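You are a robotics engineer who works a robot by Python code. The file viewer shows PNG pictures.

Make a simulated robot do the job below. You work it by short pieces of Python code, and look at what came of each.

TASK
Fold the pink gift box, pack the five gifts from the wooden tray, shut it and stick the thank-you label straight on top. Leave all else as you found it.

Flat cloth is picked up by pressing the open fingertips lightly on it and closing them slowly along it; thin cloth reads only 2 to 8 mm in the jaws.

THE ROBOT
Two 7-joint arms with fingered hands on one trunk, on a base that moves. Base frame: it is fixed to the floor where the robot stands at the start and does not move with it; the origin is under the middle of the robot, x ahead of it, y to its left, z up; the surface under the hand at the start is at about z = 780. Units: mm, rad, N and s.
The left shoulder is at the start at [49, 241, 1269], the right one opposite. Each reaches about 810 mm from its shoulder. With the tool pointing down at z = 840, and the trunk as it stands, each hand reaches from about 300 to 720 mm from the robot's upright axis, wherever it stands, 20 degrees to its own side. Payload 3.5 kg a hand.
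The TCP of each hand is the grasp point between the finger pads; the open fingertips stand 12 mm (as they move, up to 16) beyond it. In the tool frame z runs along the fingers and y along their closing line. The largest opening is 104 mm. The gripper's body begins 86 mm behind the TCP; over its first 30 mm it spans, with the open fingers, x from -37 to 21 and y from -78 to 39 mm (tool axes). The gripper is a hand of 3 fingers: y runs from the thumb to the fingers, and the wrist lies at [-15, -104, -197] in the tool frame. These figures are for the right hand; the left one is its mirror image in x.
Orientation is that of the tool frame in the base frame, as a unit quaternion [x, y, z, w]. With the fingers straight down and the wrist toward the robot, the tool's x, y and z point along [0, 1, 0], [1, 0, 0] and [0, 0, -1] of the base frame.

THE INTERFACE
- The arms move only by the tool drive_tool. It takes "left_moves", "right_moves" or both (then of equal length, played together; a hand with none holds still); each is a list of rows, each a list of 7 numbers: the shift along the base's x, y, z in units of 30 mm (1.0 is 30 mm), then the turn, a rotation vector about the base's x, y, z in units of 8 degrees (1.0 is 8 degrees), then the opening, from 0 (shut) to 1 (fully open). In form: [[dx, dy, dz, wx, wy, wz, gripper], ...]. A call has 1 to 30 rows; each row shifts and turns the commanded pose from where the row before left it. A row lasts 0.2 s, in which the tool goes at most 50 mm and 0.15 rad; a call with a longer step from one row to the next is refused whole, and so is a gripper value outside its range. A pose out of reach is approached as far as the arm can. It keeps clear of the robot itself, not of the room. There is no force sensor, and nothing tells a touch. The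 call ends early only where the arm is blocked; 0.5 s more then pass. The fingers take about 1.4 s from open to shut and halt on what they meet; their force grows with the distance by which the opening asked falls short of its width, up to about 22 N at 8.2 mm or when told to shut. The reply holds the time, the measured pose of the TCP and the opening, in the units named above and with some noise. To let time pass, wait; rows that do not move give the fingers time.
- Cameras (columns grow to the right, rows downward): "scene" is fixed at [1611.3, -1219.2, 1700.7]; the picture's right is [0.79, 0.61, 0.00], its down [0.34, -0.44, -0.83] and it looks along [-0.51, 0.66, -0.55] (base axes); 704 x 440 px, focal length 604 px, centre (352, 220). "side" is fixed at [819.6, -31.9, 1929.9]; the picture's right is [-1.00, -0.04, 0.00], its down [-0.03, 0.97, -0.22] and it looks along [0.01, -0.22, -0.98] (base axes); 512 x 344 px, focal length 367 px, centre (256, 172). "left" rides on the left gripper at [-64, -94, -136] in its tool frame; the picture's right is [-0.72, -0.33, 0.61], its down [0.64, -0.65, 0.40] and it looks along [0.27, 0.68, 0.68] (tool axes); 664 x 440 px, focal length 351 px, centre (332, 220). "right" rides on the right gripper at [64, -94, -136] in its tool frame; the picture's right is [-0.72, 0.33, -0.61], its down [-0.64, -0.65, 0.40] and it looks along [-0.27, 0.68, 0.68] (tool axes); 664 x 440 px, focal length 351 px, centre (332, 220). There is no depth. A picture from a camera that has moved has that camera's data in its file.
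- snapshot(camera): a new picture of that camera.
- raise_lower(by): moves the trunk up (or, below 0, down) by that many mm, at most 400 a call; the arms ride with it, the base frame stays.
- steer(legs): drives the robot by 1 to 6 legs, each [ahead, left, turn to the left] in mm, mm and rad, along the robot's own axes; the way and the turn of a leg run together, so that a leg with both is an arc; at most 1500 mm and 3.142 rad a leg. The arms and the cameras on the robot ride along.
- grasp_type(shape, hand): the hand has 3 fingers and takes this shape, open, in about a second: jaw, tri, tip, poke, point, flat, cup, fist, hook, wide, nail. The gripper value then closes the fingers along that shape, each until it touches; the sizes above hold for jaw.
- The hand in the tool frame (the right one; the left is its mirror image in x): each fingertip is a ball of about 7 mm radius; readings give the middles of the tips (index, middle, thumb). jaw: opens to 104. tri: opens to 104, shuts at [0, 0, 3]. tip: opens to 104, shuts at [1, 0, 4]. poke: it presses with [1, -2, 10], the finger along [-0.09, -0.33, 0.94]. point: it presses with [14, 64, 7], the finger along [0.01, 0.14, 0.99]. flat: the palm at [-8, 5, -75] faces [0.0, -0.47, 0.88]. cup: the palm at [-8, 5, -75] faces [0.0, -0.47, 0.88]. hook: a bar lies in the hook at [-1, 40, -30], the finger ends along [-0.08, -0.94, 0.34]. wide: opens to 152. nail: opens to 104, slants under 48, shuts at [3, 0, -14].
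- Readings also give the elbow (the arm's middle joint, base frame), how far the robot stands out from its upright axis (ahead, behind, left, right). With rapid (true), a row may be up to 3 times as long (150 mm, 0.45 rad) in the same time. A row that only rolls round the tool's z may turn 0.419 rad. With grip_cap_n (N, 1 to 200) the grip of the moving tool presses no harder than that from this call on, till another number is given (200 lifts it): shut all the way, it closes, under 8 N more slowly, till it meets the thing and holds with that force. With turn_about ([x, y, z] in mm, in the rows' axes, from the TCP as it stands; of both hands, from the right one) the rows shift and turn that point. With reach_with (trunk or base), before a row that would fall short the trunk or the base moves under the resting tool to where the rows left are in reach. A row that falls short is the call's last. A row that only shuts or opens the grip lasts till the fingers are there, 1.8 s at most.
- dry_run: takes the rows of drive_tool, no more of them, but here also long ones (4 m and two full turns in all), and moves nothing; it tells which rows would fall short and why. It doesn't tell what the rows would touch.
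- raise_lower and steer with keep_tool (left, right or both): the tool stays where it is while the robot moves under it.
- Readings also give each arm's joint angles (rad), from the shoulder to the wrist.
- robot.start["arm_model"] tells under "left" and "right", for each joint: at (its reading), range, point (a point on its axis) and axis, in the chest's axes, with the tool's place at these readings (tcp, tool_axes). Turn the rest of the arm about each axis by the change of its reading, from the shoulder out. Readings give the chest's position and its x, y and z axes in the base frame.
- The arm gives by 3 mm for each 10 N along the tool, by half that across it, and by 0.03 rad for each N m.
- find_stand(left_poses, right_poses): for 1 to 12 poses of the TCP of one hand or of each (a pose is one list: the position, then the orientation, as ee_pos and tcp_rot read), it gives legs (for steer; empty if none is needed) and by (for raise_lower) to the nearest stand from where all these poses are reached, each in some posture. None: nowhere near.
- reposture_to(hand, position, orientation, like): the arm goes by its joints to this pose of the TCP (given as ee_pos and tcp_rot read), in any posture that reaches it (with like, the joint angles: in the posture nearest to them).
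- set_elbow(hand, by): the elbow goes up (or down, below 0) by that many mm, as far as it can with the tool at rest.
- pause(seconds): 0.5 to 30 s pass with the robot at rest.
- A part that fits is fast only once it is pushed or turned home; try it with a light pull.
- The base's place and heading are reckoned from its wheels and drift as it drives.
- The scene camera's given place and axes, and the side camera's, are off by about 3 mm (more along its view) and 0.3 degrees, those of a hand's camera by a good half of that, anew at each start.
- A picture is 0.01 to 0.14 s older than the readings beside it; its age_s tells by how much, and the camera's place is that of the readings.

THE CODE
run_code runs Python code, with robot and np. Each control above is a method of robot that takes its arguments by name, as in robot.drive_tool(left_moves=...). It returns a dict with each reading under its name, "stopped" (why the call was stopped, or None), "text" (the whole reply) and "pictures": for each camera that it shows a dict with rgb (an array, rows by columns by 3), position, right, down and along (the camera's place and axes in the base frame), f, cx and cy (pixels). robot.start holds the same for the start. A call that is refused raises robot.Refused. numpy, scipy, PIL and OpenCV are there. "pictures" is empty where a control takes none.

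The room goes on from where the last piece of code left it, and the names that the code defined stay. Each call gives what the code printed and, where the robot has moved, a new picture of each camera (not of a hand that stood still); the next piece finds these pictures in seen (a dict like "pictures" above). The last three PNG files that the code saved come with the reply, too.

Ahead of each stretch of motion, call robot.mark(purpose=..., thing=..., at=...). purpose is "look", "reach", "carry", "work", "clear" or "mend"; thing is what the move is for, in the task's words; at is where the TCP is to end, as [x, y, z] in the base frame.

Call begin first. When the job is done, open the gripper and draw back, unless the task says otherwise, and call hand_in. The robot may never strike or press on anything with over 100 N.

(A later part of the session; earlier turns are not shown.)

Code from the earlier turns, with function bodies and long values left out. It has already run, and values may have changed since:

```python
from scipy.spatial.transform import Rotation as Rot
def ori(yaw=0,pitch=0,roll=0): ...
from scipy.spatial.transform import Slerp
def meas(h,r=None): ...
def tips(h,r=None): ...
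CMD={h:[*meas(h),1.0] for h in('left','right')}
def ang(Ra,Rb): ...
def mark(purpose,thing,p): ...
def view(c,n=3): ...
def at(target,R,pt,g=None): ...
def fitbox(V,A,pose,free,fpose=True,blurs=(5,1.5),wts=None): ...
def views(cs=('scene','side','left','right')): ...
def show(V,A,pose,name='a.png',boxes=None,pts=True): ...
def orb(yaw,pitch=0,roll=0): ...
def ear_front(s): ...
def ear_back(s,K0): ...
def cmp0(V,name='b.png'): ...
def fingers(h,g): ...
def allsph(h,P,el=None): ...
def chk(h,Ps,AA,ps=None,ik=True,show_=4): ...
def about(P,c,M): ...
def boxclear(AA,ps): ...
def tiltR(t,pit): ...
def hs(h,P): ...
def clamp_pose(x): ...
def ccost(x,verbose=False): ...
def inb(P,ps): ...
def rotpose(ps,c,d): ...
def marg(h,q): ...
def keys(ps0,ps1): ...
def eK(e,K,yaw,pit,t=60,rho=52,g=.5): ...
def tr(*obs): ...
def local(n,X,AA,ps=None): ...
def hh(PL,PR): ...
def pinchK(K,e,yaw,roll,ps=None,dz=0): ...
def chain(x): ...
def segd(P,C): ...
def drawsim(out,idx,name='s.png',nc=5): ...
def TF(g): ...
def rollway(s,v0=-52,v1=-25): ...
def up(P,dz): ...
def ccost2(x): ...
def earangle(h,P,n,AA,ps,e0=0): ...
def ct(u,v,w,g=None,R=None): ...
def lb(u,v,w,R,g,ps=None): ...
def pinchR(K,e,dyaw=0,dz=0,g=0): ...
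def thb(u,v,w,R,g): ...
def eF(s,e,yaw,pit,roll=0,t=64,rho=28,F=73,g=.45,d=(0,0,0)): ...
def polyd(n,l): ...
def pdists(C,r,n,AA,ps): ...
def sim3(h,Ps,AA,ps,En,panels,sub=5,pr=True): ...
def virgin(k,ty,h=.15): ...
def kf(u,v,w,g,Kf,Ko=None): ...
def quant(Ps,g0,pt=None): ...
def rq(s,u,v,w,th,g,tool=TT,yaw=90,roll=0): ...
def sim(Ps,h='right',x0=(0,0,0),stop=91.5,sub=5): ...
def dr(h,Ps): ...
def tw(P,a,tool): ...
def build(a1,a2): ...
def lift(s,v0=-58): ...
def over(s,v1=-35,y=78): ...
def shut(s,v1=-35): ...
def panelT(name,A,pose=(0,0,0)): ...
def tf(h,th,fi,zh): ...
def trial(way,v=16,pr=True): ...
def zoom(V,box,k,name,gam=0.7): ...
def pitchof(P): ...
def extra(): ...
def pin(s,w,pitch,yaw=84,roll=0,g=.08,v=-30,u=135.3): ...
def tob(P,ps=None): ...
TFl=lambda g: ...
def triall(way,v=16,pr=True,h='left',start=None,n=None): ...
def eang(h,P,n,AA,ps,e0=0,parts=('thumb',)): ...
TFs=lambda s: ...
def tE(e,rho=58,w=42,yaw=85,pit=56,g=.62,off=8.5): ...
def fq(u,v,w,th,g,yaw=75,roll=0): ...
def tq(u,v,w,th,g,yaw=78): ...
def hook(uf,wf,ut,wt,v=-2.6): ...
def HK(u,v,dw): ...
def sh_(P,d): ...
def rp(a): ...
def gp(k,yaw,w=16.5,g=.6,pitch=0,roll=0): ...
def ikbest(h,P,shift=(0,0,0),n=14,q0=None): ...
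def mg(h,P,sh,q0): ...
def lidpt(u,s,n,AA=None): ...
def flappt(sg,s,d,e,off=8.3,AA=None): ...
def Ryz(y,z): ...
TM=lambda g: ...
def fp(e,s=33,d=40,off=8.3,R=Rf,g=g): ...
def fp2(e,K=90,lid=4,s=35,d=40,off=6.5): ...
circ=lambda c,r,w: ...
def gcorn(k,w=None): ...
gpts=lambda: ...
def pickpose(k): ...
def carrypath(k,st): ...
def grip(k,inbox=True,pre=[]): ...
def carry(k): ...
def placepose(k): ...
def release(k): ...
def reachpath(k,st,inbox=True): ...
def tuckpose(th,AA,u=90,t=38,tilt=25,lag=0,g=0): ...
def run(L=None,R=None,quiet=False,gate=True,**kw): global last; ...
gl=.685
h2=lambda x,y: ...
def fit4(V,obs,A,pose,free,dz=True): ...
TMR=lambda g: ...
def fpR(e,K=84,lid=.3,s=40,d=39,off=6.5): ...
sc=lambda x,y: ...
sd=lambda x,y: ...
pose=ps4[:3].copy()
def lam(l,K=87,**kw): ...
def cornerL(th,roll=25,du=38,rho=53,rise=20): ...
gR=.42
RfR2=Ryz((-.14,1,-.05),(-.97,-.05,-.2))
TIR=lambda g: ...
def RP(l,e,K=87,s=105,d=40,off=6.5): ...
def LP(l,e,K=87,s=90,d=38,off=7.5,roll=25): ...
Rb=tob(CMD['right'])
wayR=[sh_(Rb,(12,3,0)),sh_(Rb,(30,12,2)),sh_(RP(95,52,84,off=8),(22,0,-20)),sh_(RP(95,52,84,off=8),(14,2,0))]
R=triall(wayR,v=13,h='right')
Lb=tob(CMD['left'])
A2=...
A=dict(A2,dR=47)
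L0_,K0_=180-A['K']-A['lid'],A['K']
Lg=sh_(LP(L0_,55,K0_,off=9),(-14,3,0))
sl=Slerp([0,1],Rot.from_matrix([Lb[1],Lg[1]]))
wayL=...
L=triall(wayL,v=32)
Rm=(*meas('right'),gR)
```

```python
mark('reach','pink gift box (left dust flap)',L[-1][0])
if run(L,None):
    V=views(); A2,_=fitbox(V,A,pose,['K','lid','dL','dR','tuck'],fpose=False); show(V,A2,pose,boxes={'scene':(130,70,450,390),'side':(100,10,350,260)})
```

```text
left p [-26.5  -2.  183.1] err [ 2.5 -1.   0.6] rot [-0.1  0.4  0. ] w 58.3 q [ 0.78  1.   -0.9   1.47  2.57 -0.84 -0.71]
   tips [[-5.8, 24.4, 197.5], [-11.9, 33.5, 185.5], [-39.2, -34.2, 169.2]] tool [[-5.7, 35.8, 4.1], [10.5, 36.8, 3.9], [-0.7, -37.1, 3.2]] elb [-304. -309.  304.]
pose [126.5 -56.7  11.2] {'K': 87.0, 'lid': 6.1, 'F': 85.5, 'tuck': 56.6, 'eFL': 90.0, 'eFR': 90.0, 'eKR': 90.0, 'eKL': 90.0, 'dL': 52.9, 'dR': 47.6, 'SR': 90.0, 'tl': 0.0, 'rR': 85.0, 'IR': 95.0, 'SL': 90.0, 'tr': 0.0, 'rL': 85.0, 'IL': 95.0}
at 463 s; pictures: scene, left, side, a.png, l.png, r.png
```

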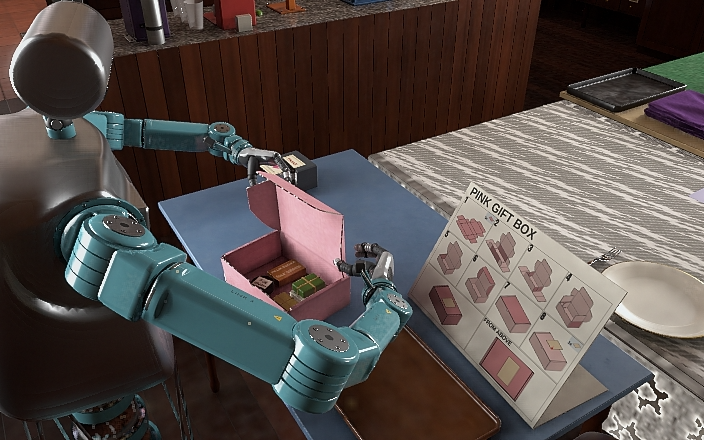

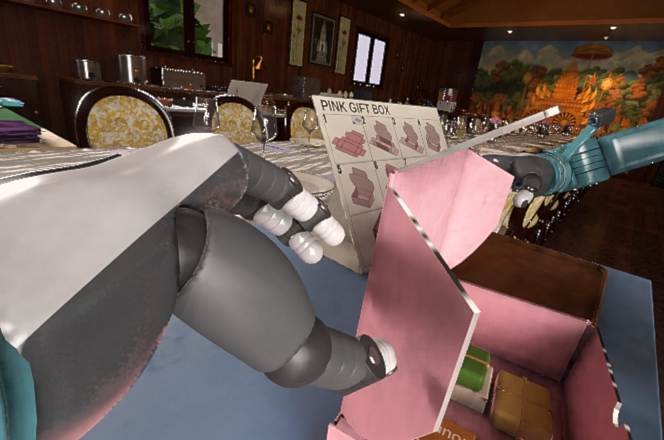

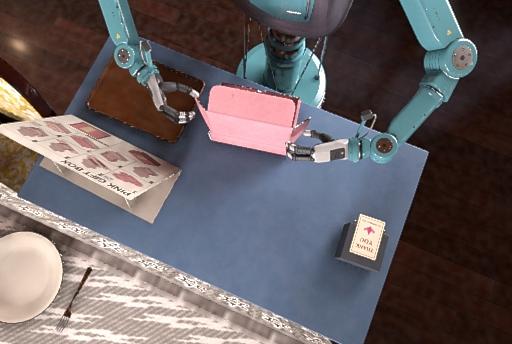

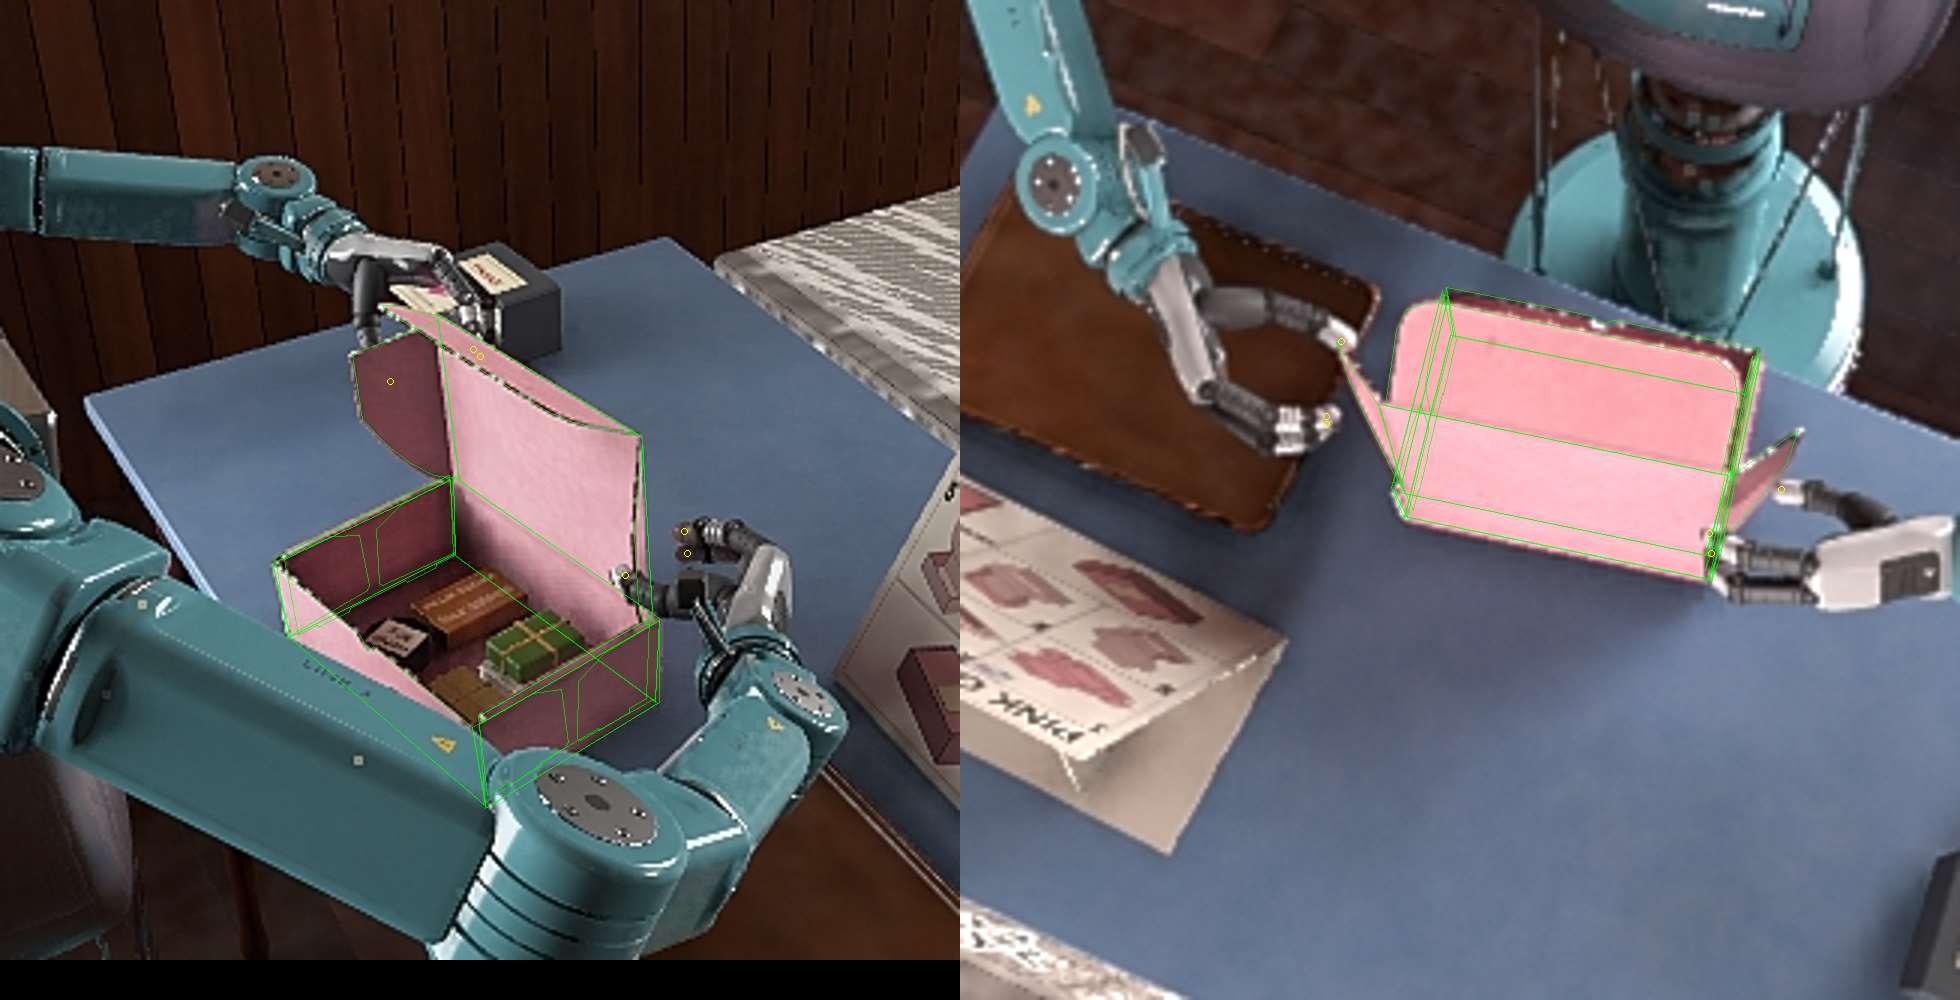

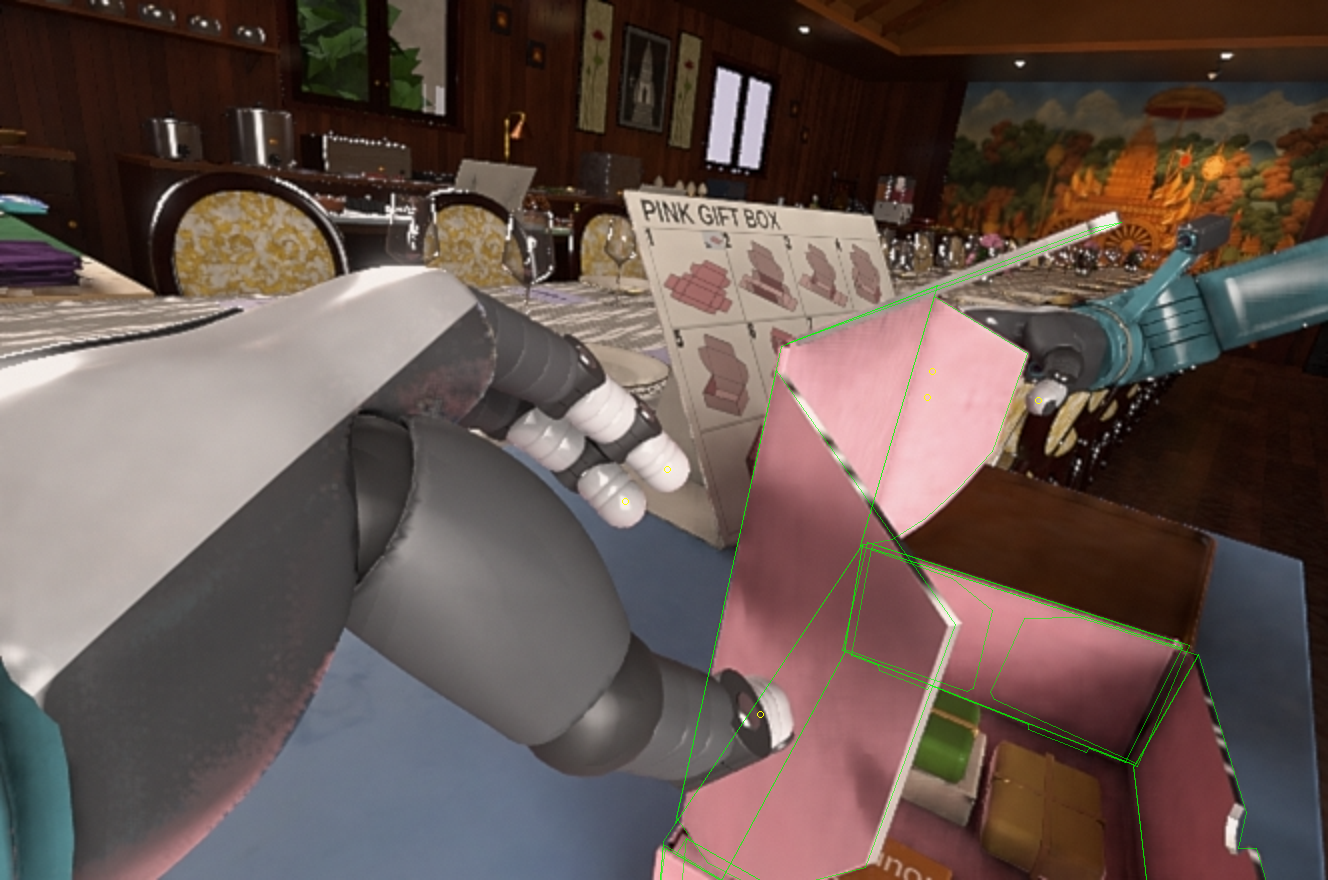

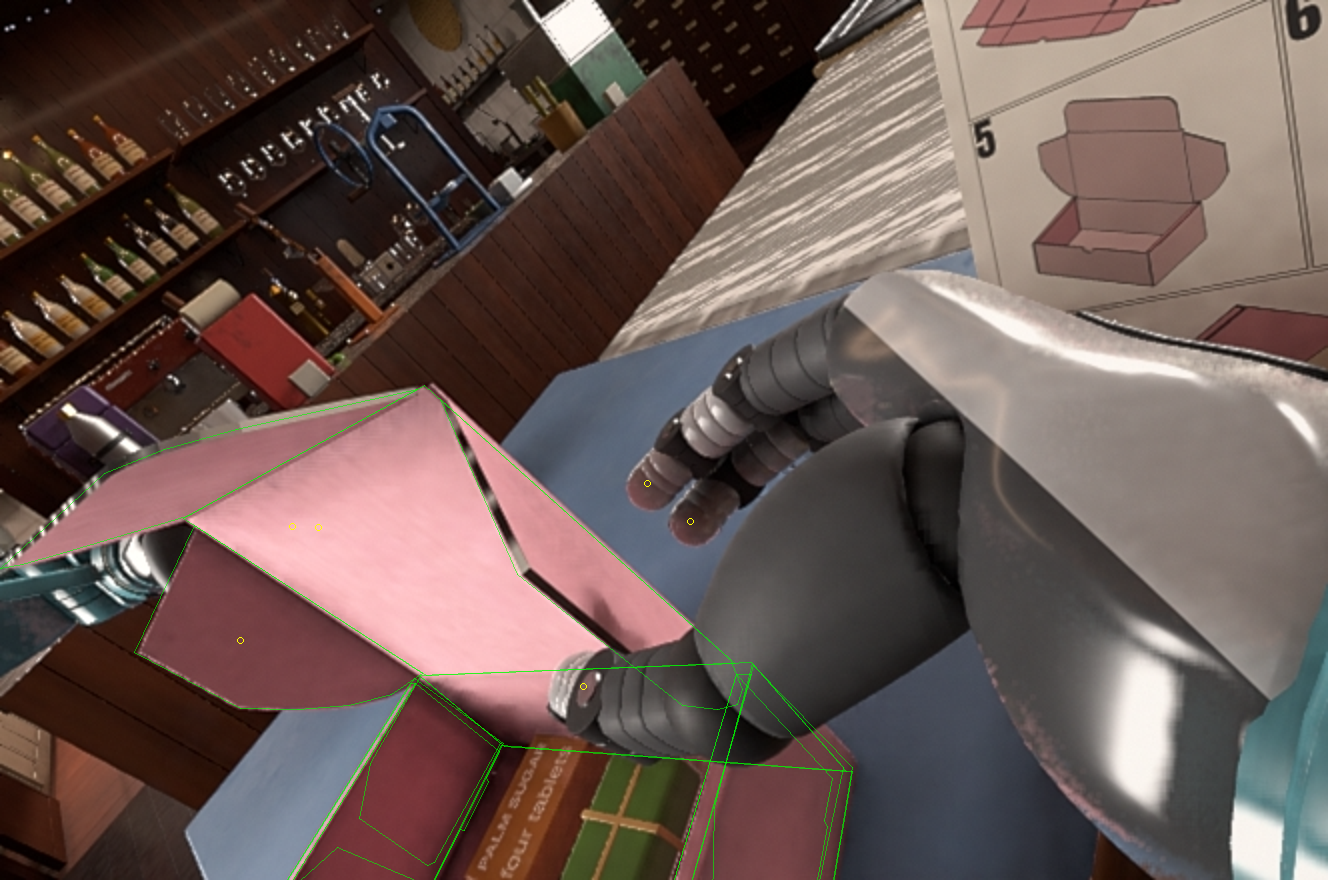

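```python
A=dict(A2,K=88,lid=5,dL=52.5,dR=47); L0_,K0_=87,88
es=[(50,46,11,12),(53,48,7.5,6.5),(62,57,7.5,6.5),(72,68,7.5,6.5),(82,79,7.5,6.5),(92,90,7.5,6.5),(100,99,7.5,6.5)]
L=[inb(LP(L0_,a,K0_,off=c),pose) for a,b,c,d in es]; R=[inb(RP(L0_,b,K0_,off=d),pose) for a,b,c,d in es]
ls=np.linspace(83,40,11)
L2=[inb(LP(l,100,88),pose) for l in ls]; R2=[inb(RP(l,99,88),pose) for l in ls]
print(dr('left',L+L2),dr('right',R+R2)); print([np.round(np.linalg.norm(X[0][0]-CMD[h][0])) for h,X in(('left',L),('right',R))])
for P,(a,b,c,d) in zip(R[:4],es): chk('right',[P,P],dict(A,dR=max(b,47)),ik=False)
for P,(a,b,c,d) in zip(L[3:],es[3:]): chk('left',[P,P],dict(A,dL=a),ik=False)
mark('work','pink gift box (dust flaps)',R[-1][0])
if run(L,R):
    V=views(); A2,_=fitbox(V,dict(A,dL=97,dR=95),pose,['K','lid','dL','dR','tuck'],fpose=False); show(V,A2,pose,boxes={'scene':(130,70,450,390),'side':(100,10,350,260)})
```

```text
every row is in reach every row is in reach
[np.float64(10.0), np.float64(18.0)]
 chk right 2 ikerr 0 [('fing', 'dR', 4, '@0'), ('thumb', 'dR', 19, '@1')]
 chk right 2 ikerr 0 [('fing', 'dR', -2, '@0'), ('thumb', 'dR', 22, '@0')]
 chk right 2 ikerr 0 [('fing', 'dR', -2, '@1'), ('thumb', 'dR', 21, '@1')]
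 chk right 2 ikerr 0 [('fing', 'dR', -2, '@0'), ('thumb', 'dR', 19, '@0')]
 chk left 2 ikerr 0 [('thumb', 'dL', -2, '@1'), ('fing', 'lid', 10, '@1')]
 chk left 2 ikerr 0 [('thumb', 'dL', -2, '@1'), ('fing', 'lid', 7, '@1')]
 chk left 2 ikerr 0 [('thumb', 'dL', -2, '@1'), ('fing', 'lid', 5, '@0'), ('palm', 'dL', 26, '@1')]
 chk left 2 ikerr 0 [('thumb', 'dL', -2, '@1'), ('fing', 'lid', 5, '@1'), ('palm', 'lid', 22, '@1'), ('fing', 'dL', 22, '@1')]
left p [ 16.1  -8.3 183. ] err [ 0.5 -0.4  1.3] rot [ 0.3  0.6 -0. ] w 59.0 q [ 0.75  0.95 -0.89  1.58  2.45 -0.73 -0.61]
   tips [[36.8, 18.0, 197.5], [30.7, 27.2, 185.6], [2.0, -41.0, 168.9]] tool [[-5.7, 35.8, 4.1], [10.5, 36.8, 3.9], [-0.5, -38.2, 2.3]] elb [-299. -308.  292.]
right p [247.7 -23.6 177.3] err [ 1.3 -0.4 -0.7] rot [-0.2 -0.2 -0.3] w 44.4 q [ 1.06  0.93 -1.51  1.72  0.12  0.33  2.4 ]
   tips [[236.0, 2.6, 181.1], [239.0, 4.2, 165.0], [252.2, -52.9, 176.9]] tool [[5.8, 28.1, 4.2], [-10.7, 29.5, 4.2], [-0.9, -29.5, 2.7]] elb [ 644. -260.  319.]
pose [126.5 -56.7  11.2] {'K': 89.4, 'lid': 4.9, 'F': 85.5, 'tuck': 57.0, 'eFL': 90.0, 'eFR': 90.0, 'eKR': 90.0, 'eKL': 90.0, 'dL': 100.1, 'dR': 99.5, 'SR': 90.0, 'tl': 0.0, 'rR': 85.0, 'IR': 95.0, 'SL': 90.0, 'tr': 0.0, 'rL': 85.0, 'IL': 95.0}
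at 465 s; pictures: scene, right, left, side, a.png, l.png, r.png
```

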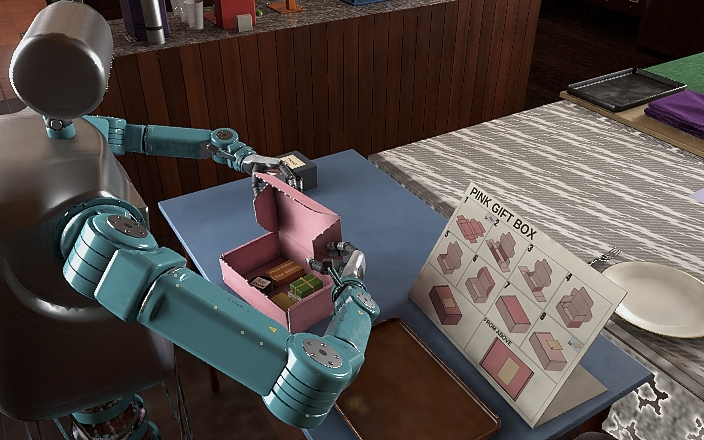

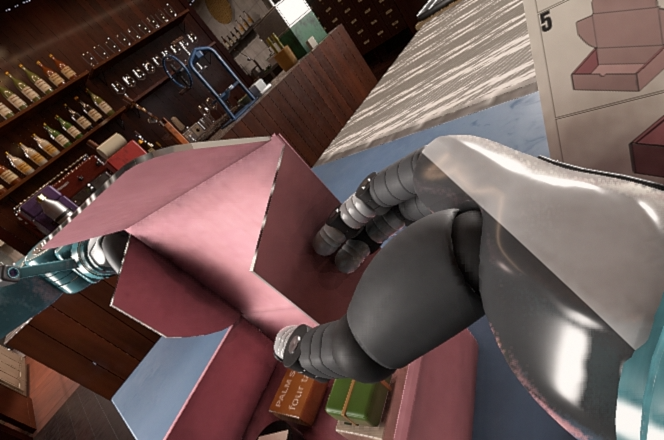

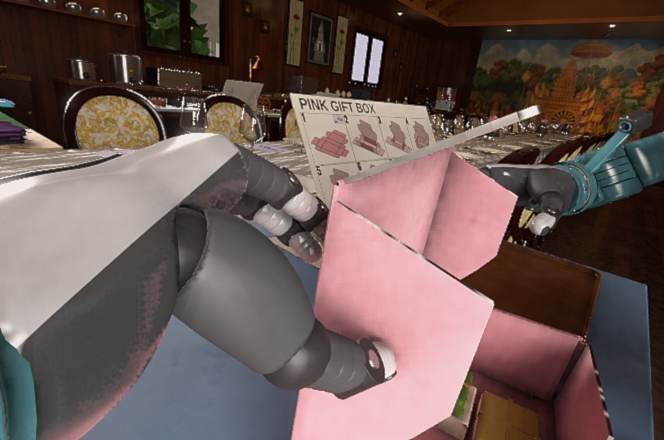

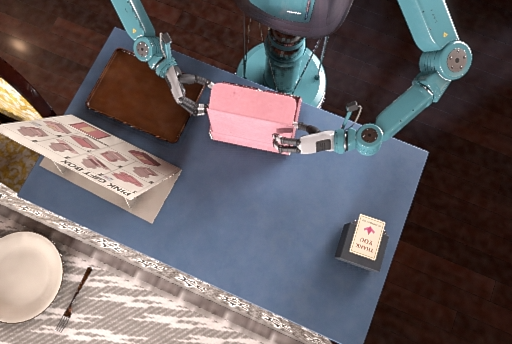

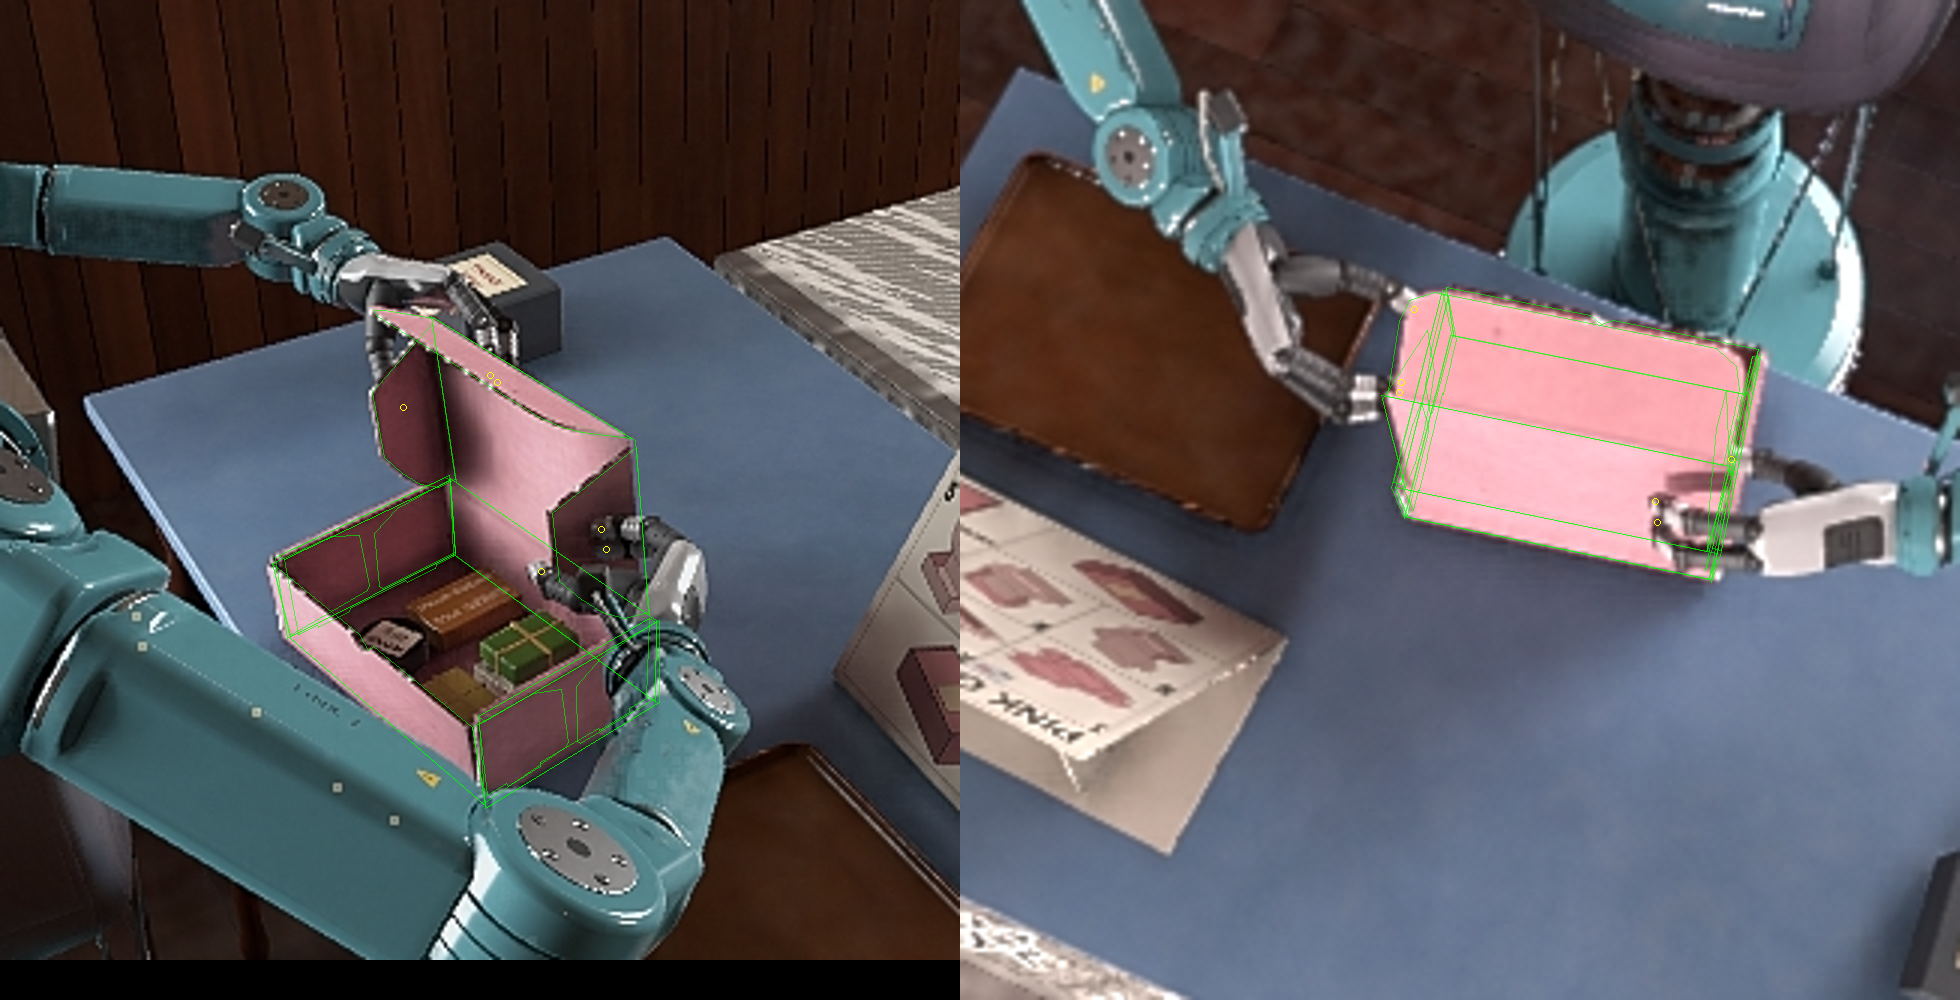

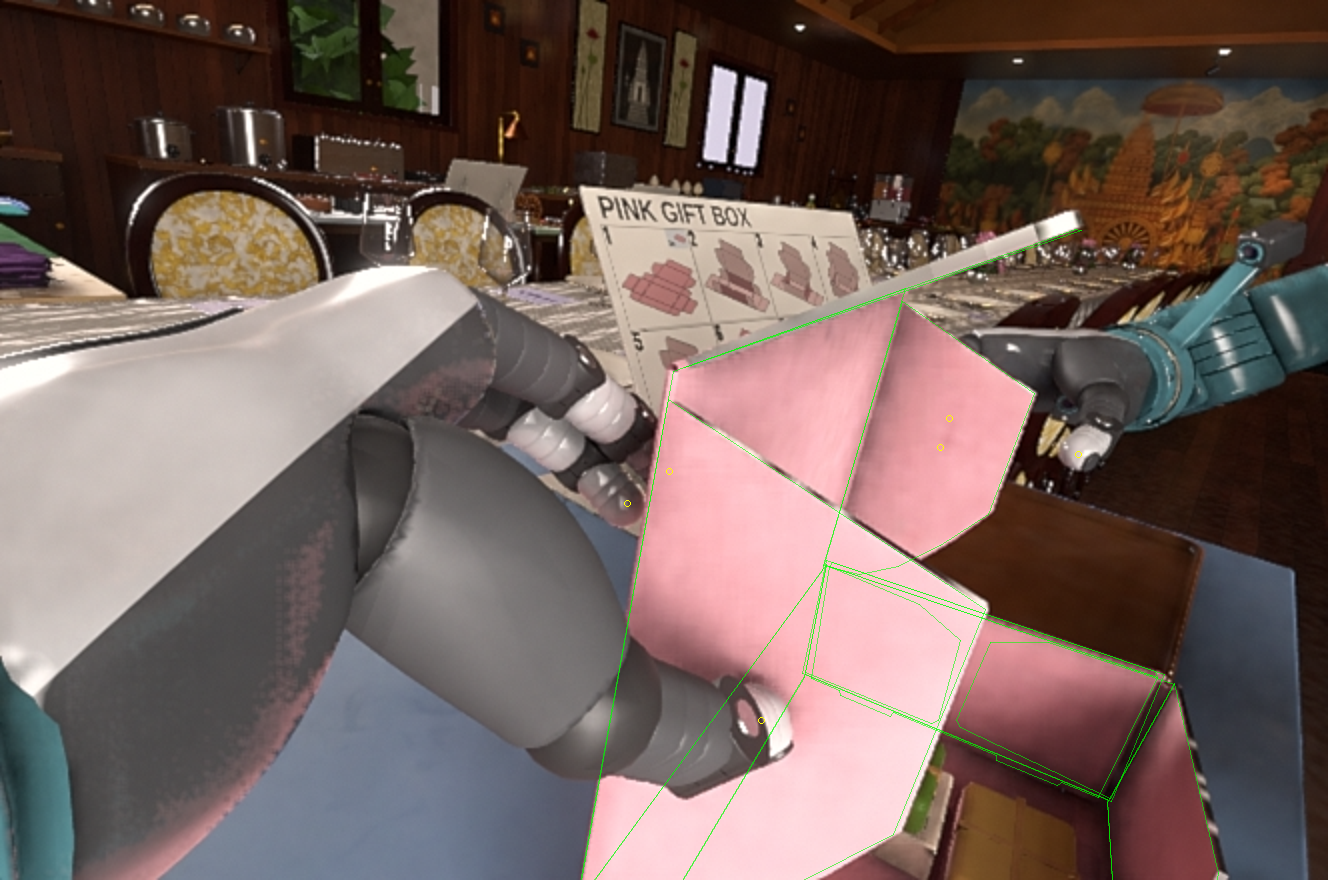

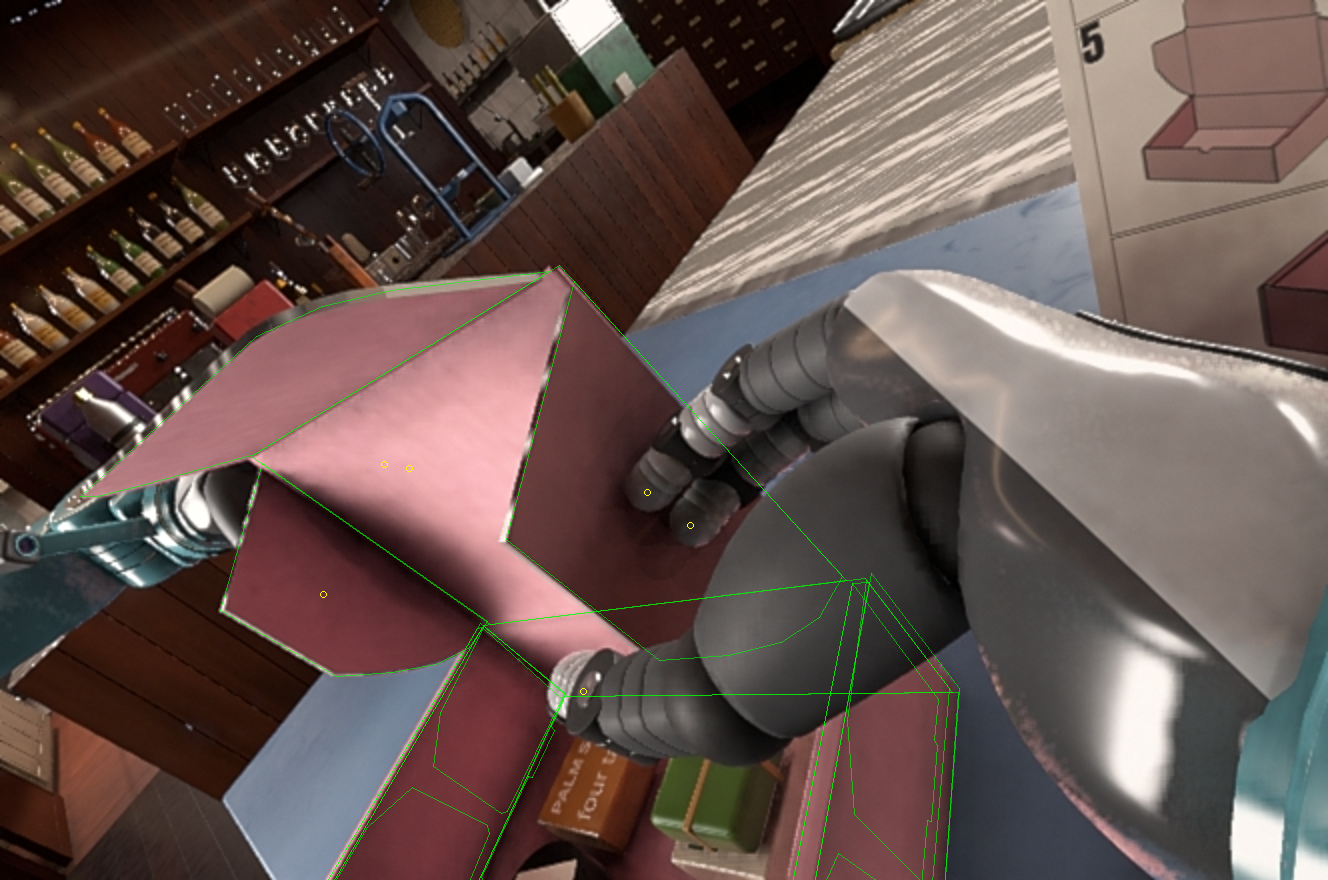

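```python
ls=[84.5,80.5,76,71,66,61]
L=[inb(LP(l,100,88),pose) for l in ls]; R=[inb(RP(l,99,88),pose) for l in ls]
mark('work','pink gift box (lid)',R[-1][0])
if run(L,R):
    V=views(); A2,_=fitbox(V,lam(61,89,dL=100,dR=99,tuck=57),pose,['K','lid','dL','dR','tuck'],fpose=False); show(V,A2,pose,boxes={'scene':(130,70,450,390),'side':(100,10,350,260)})
```

```text
left p [ 23.7 -40.4 154.2] err [1.5 1.  0.4] rot [0.1 0.4 0.2] w 61.2 q [ 0.61  0.98 -0.85  1.66  2.47 -0.66 -0.69]
   tips [[45.1, -13.2, 168.8], [38.2, -4.8, 156.8], [10.4, -72.4, 138.8]] tool [[-5.7, 36.9, 4.6], [10.5, 36.8, 3.9], [0.7, -37.8, 3.4]] elb [-299. -330.  282.]
right p [256.7 -64.6 146. ] err [ 2.5 -1.7 -1.4] rot [-0.1 -0.3 -0.1] w 43.9 q [ 0.88  0.98 -1.43  1.78  0.14  0.33  2.25]
   tips [[244.9, -37.3, 150.0], [248.0, -36.8, 133.7], [261.3, -93.9, 145.5]] tool [[5.9, 29.2, 3.9], [-10.7, 29.5, 4.2], [-0.9, -29.5, 2.7]] elb [ 651. -291.  301.]
pose [126.5 -56.7  11.2] {'K': 93.8, 'lid': 10.5, 'F': 85.5, 'tuck': 59.2, 'eFL': 90.0, 'eFR': 90.0, 'eKR': 90.0, 'eKL': 90.0, 'dL': 96.8, 'dR': 97.7, 'SR': 90.0, 'tl': 0.0, 'rR': 85.0, 'IR': 95.0, 'SL': 90.0, 'tr': 0.0, 'rL': 85.0, 'IL': 95.0}
at 468 s; pictures: scene, right, left, side, a.png, l.png, r.png
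```

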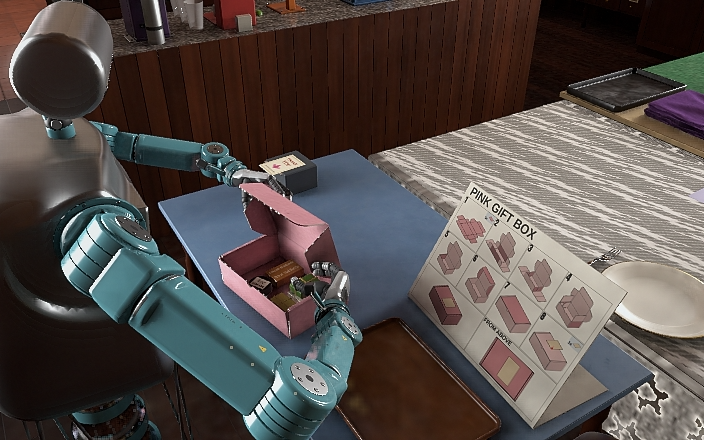

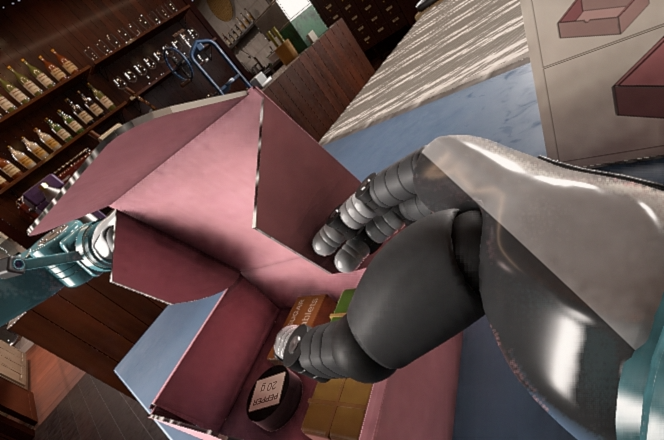

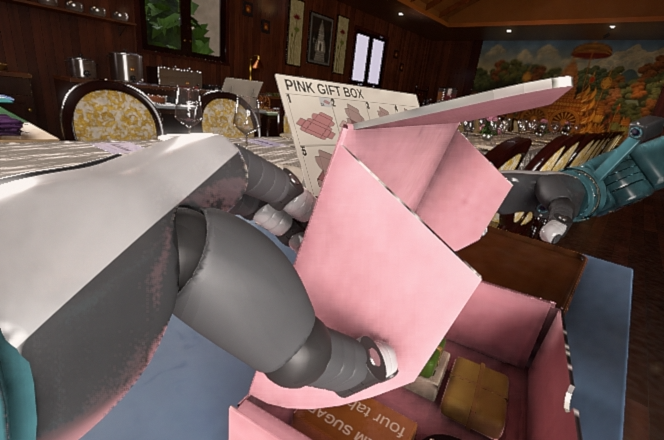

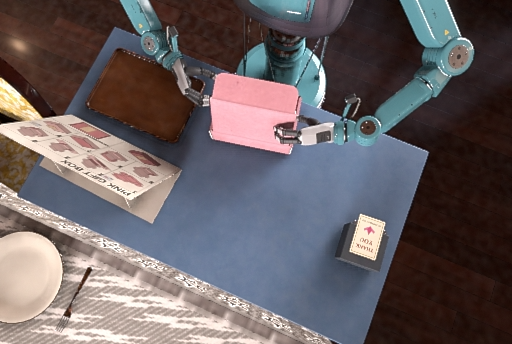

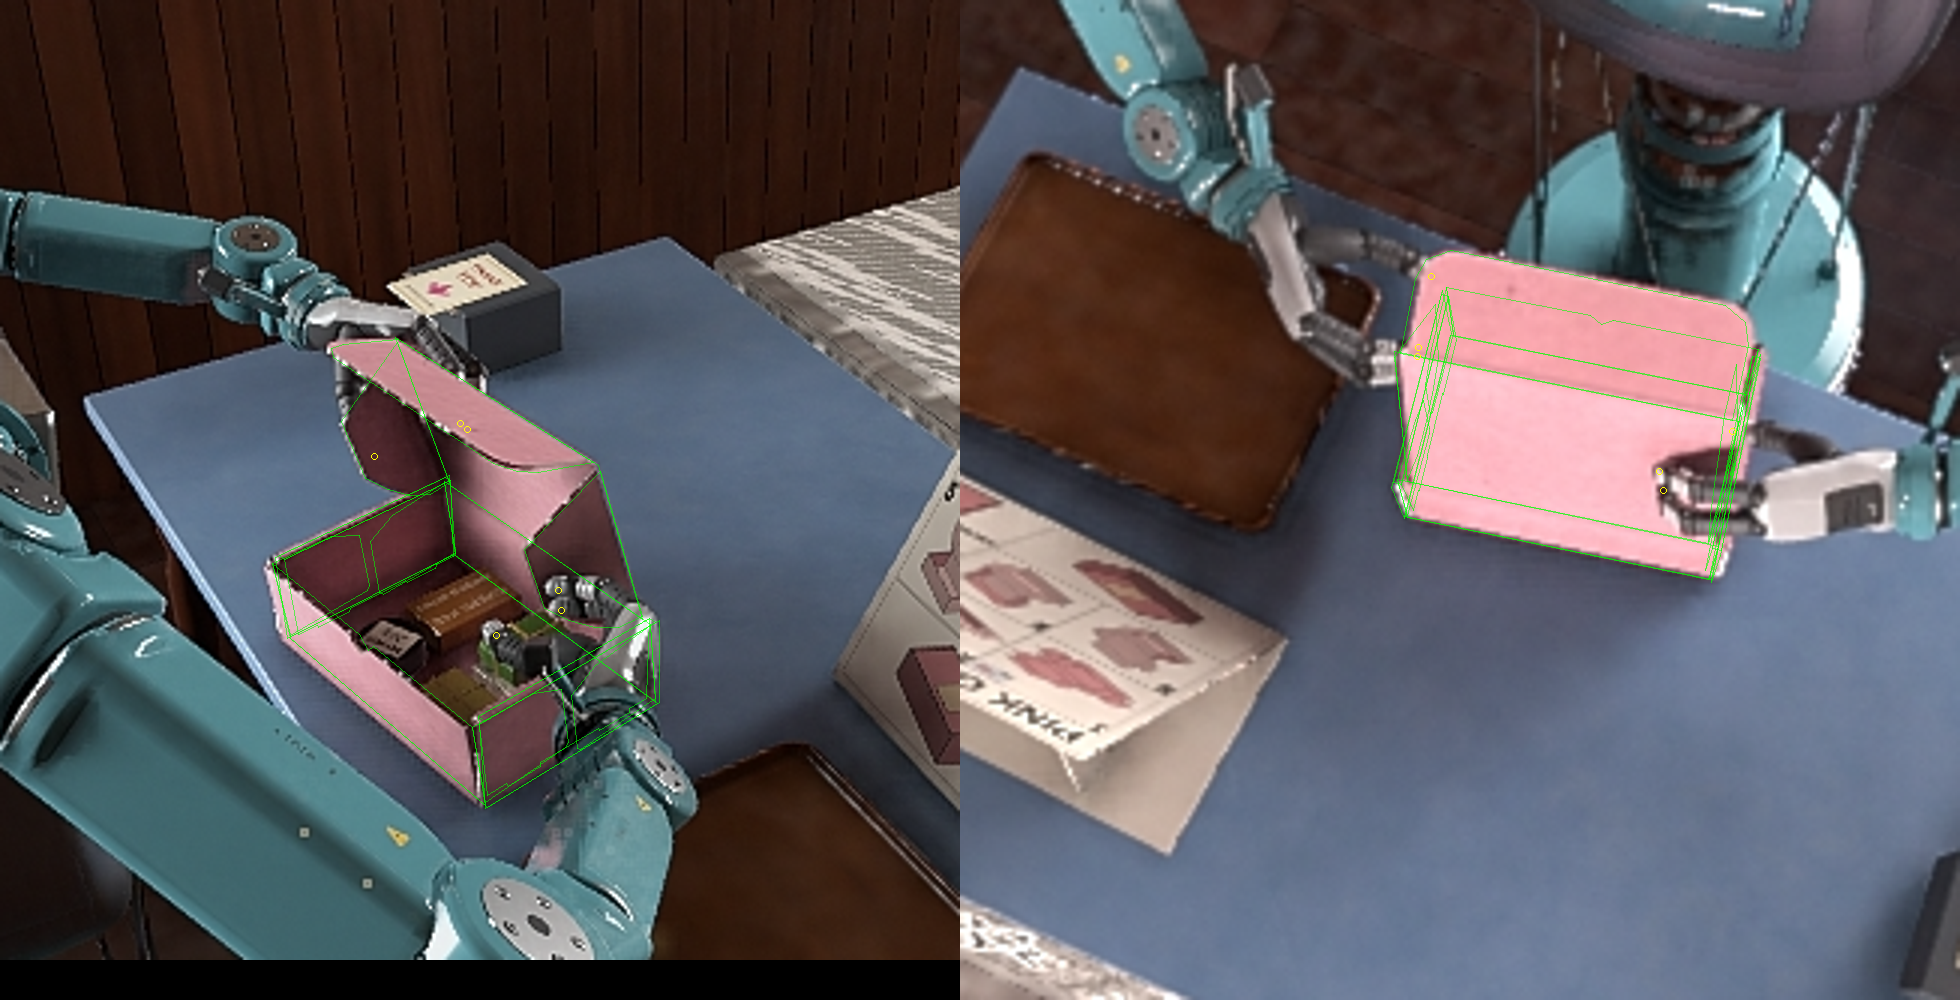

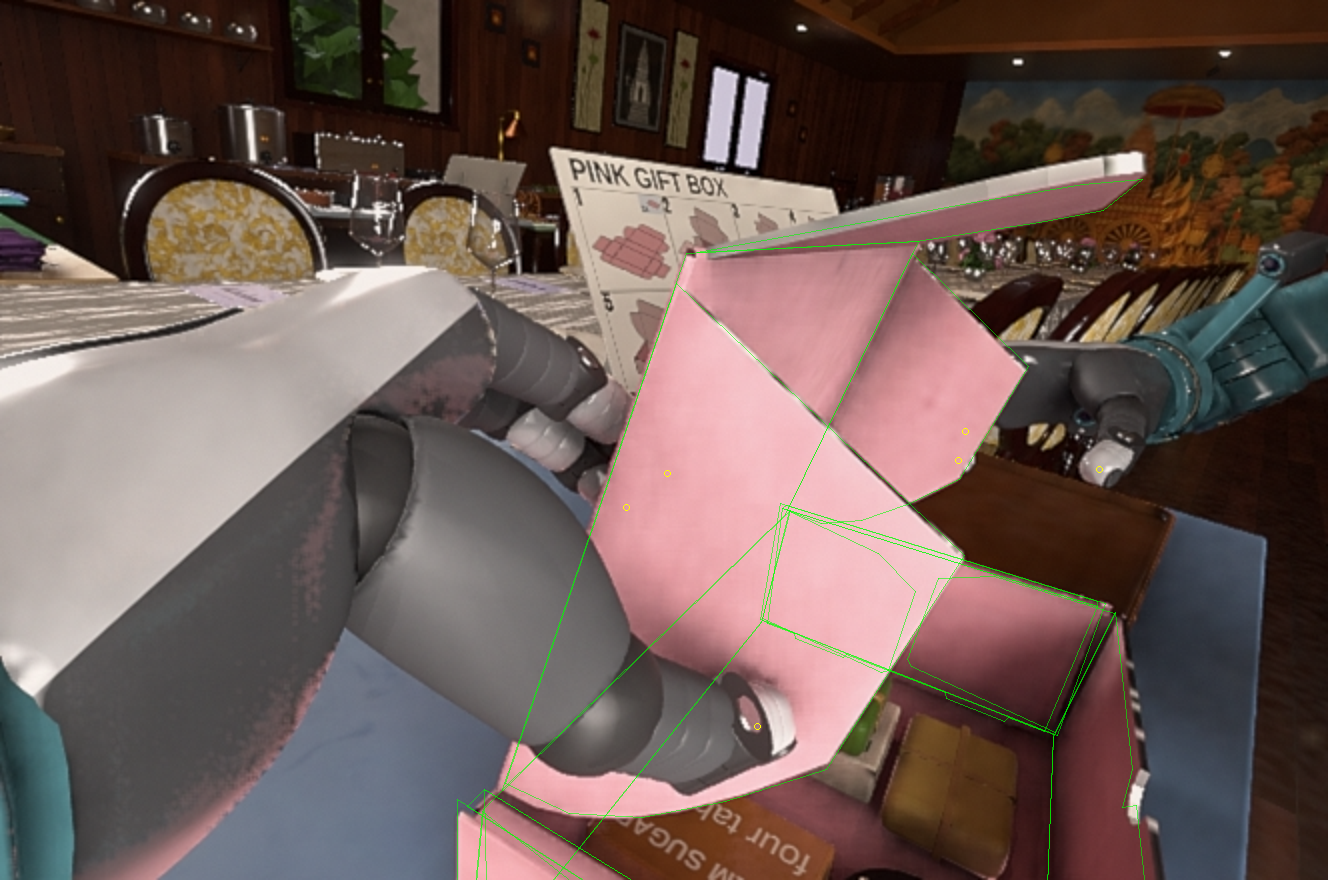

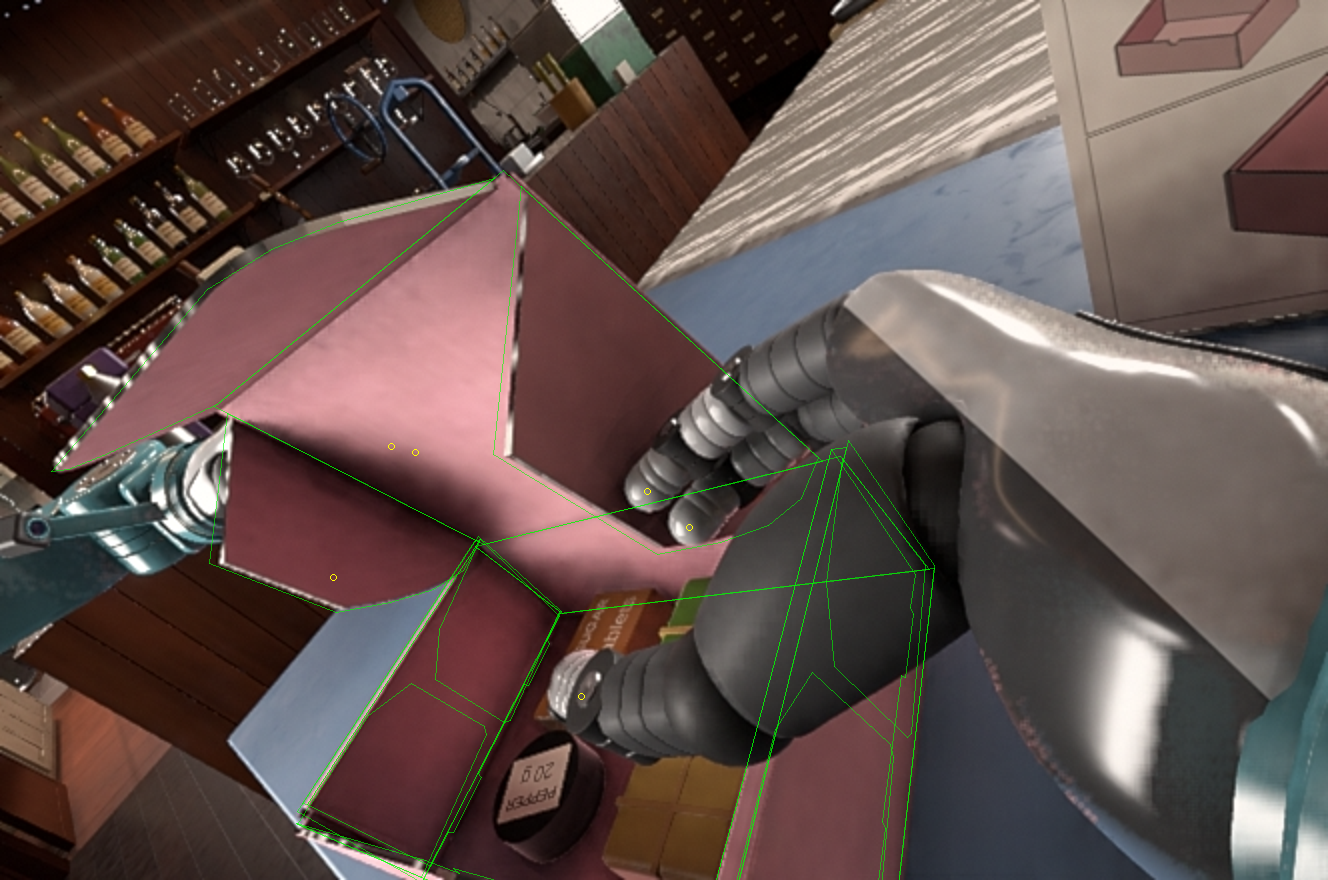

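```python
V={c:view(c,4) for c in('scene','side','left','right')}
zoom(V['left'],(210,350,350,440),9,'a.png'); zoom(V['right'],(180,250,300,350),9,'b.png'); zoom(V['scene'],(250,200,360,300),9,'c.png')
```

```text
at 468 s; pictures: a.png, b.png, c.png
```

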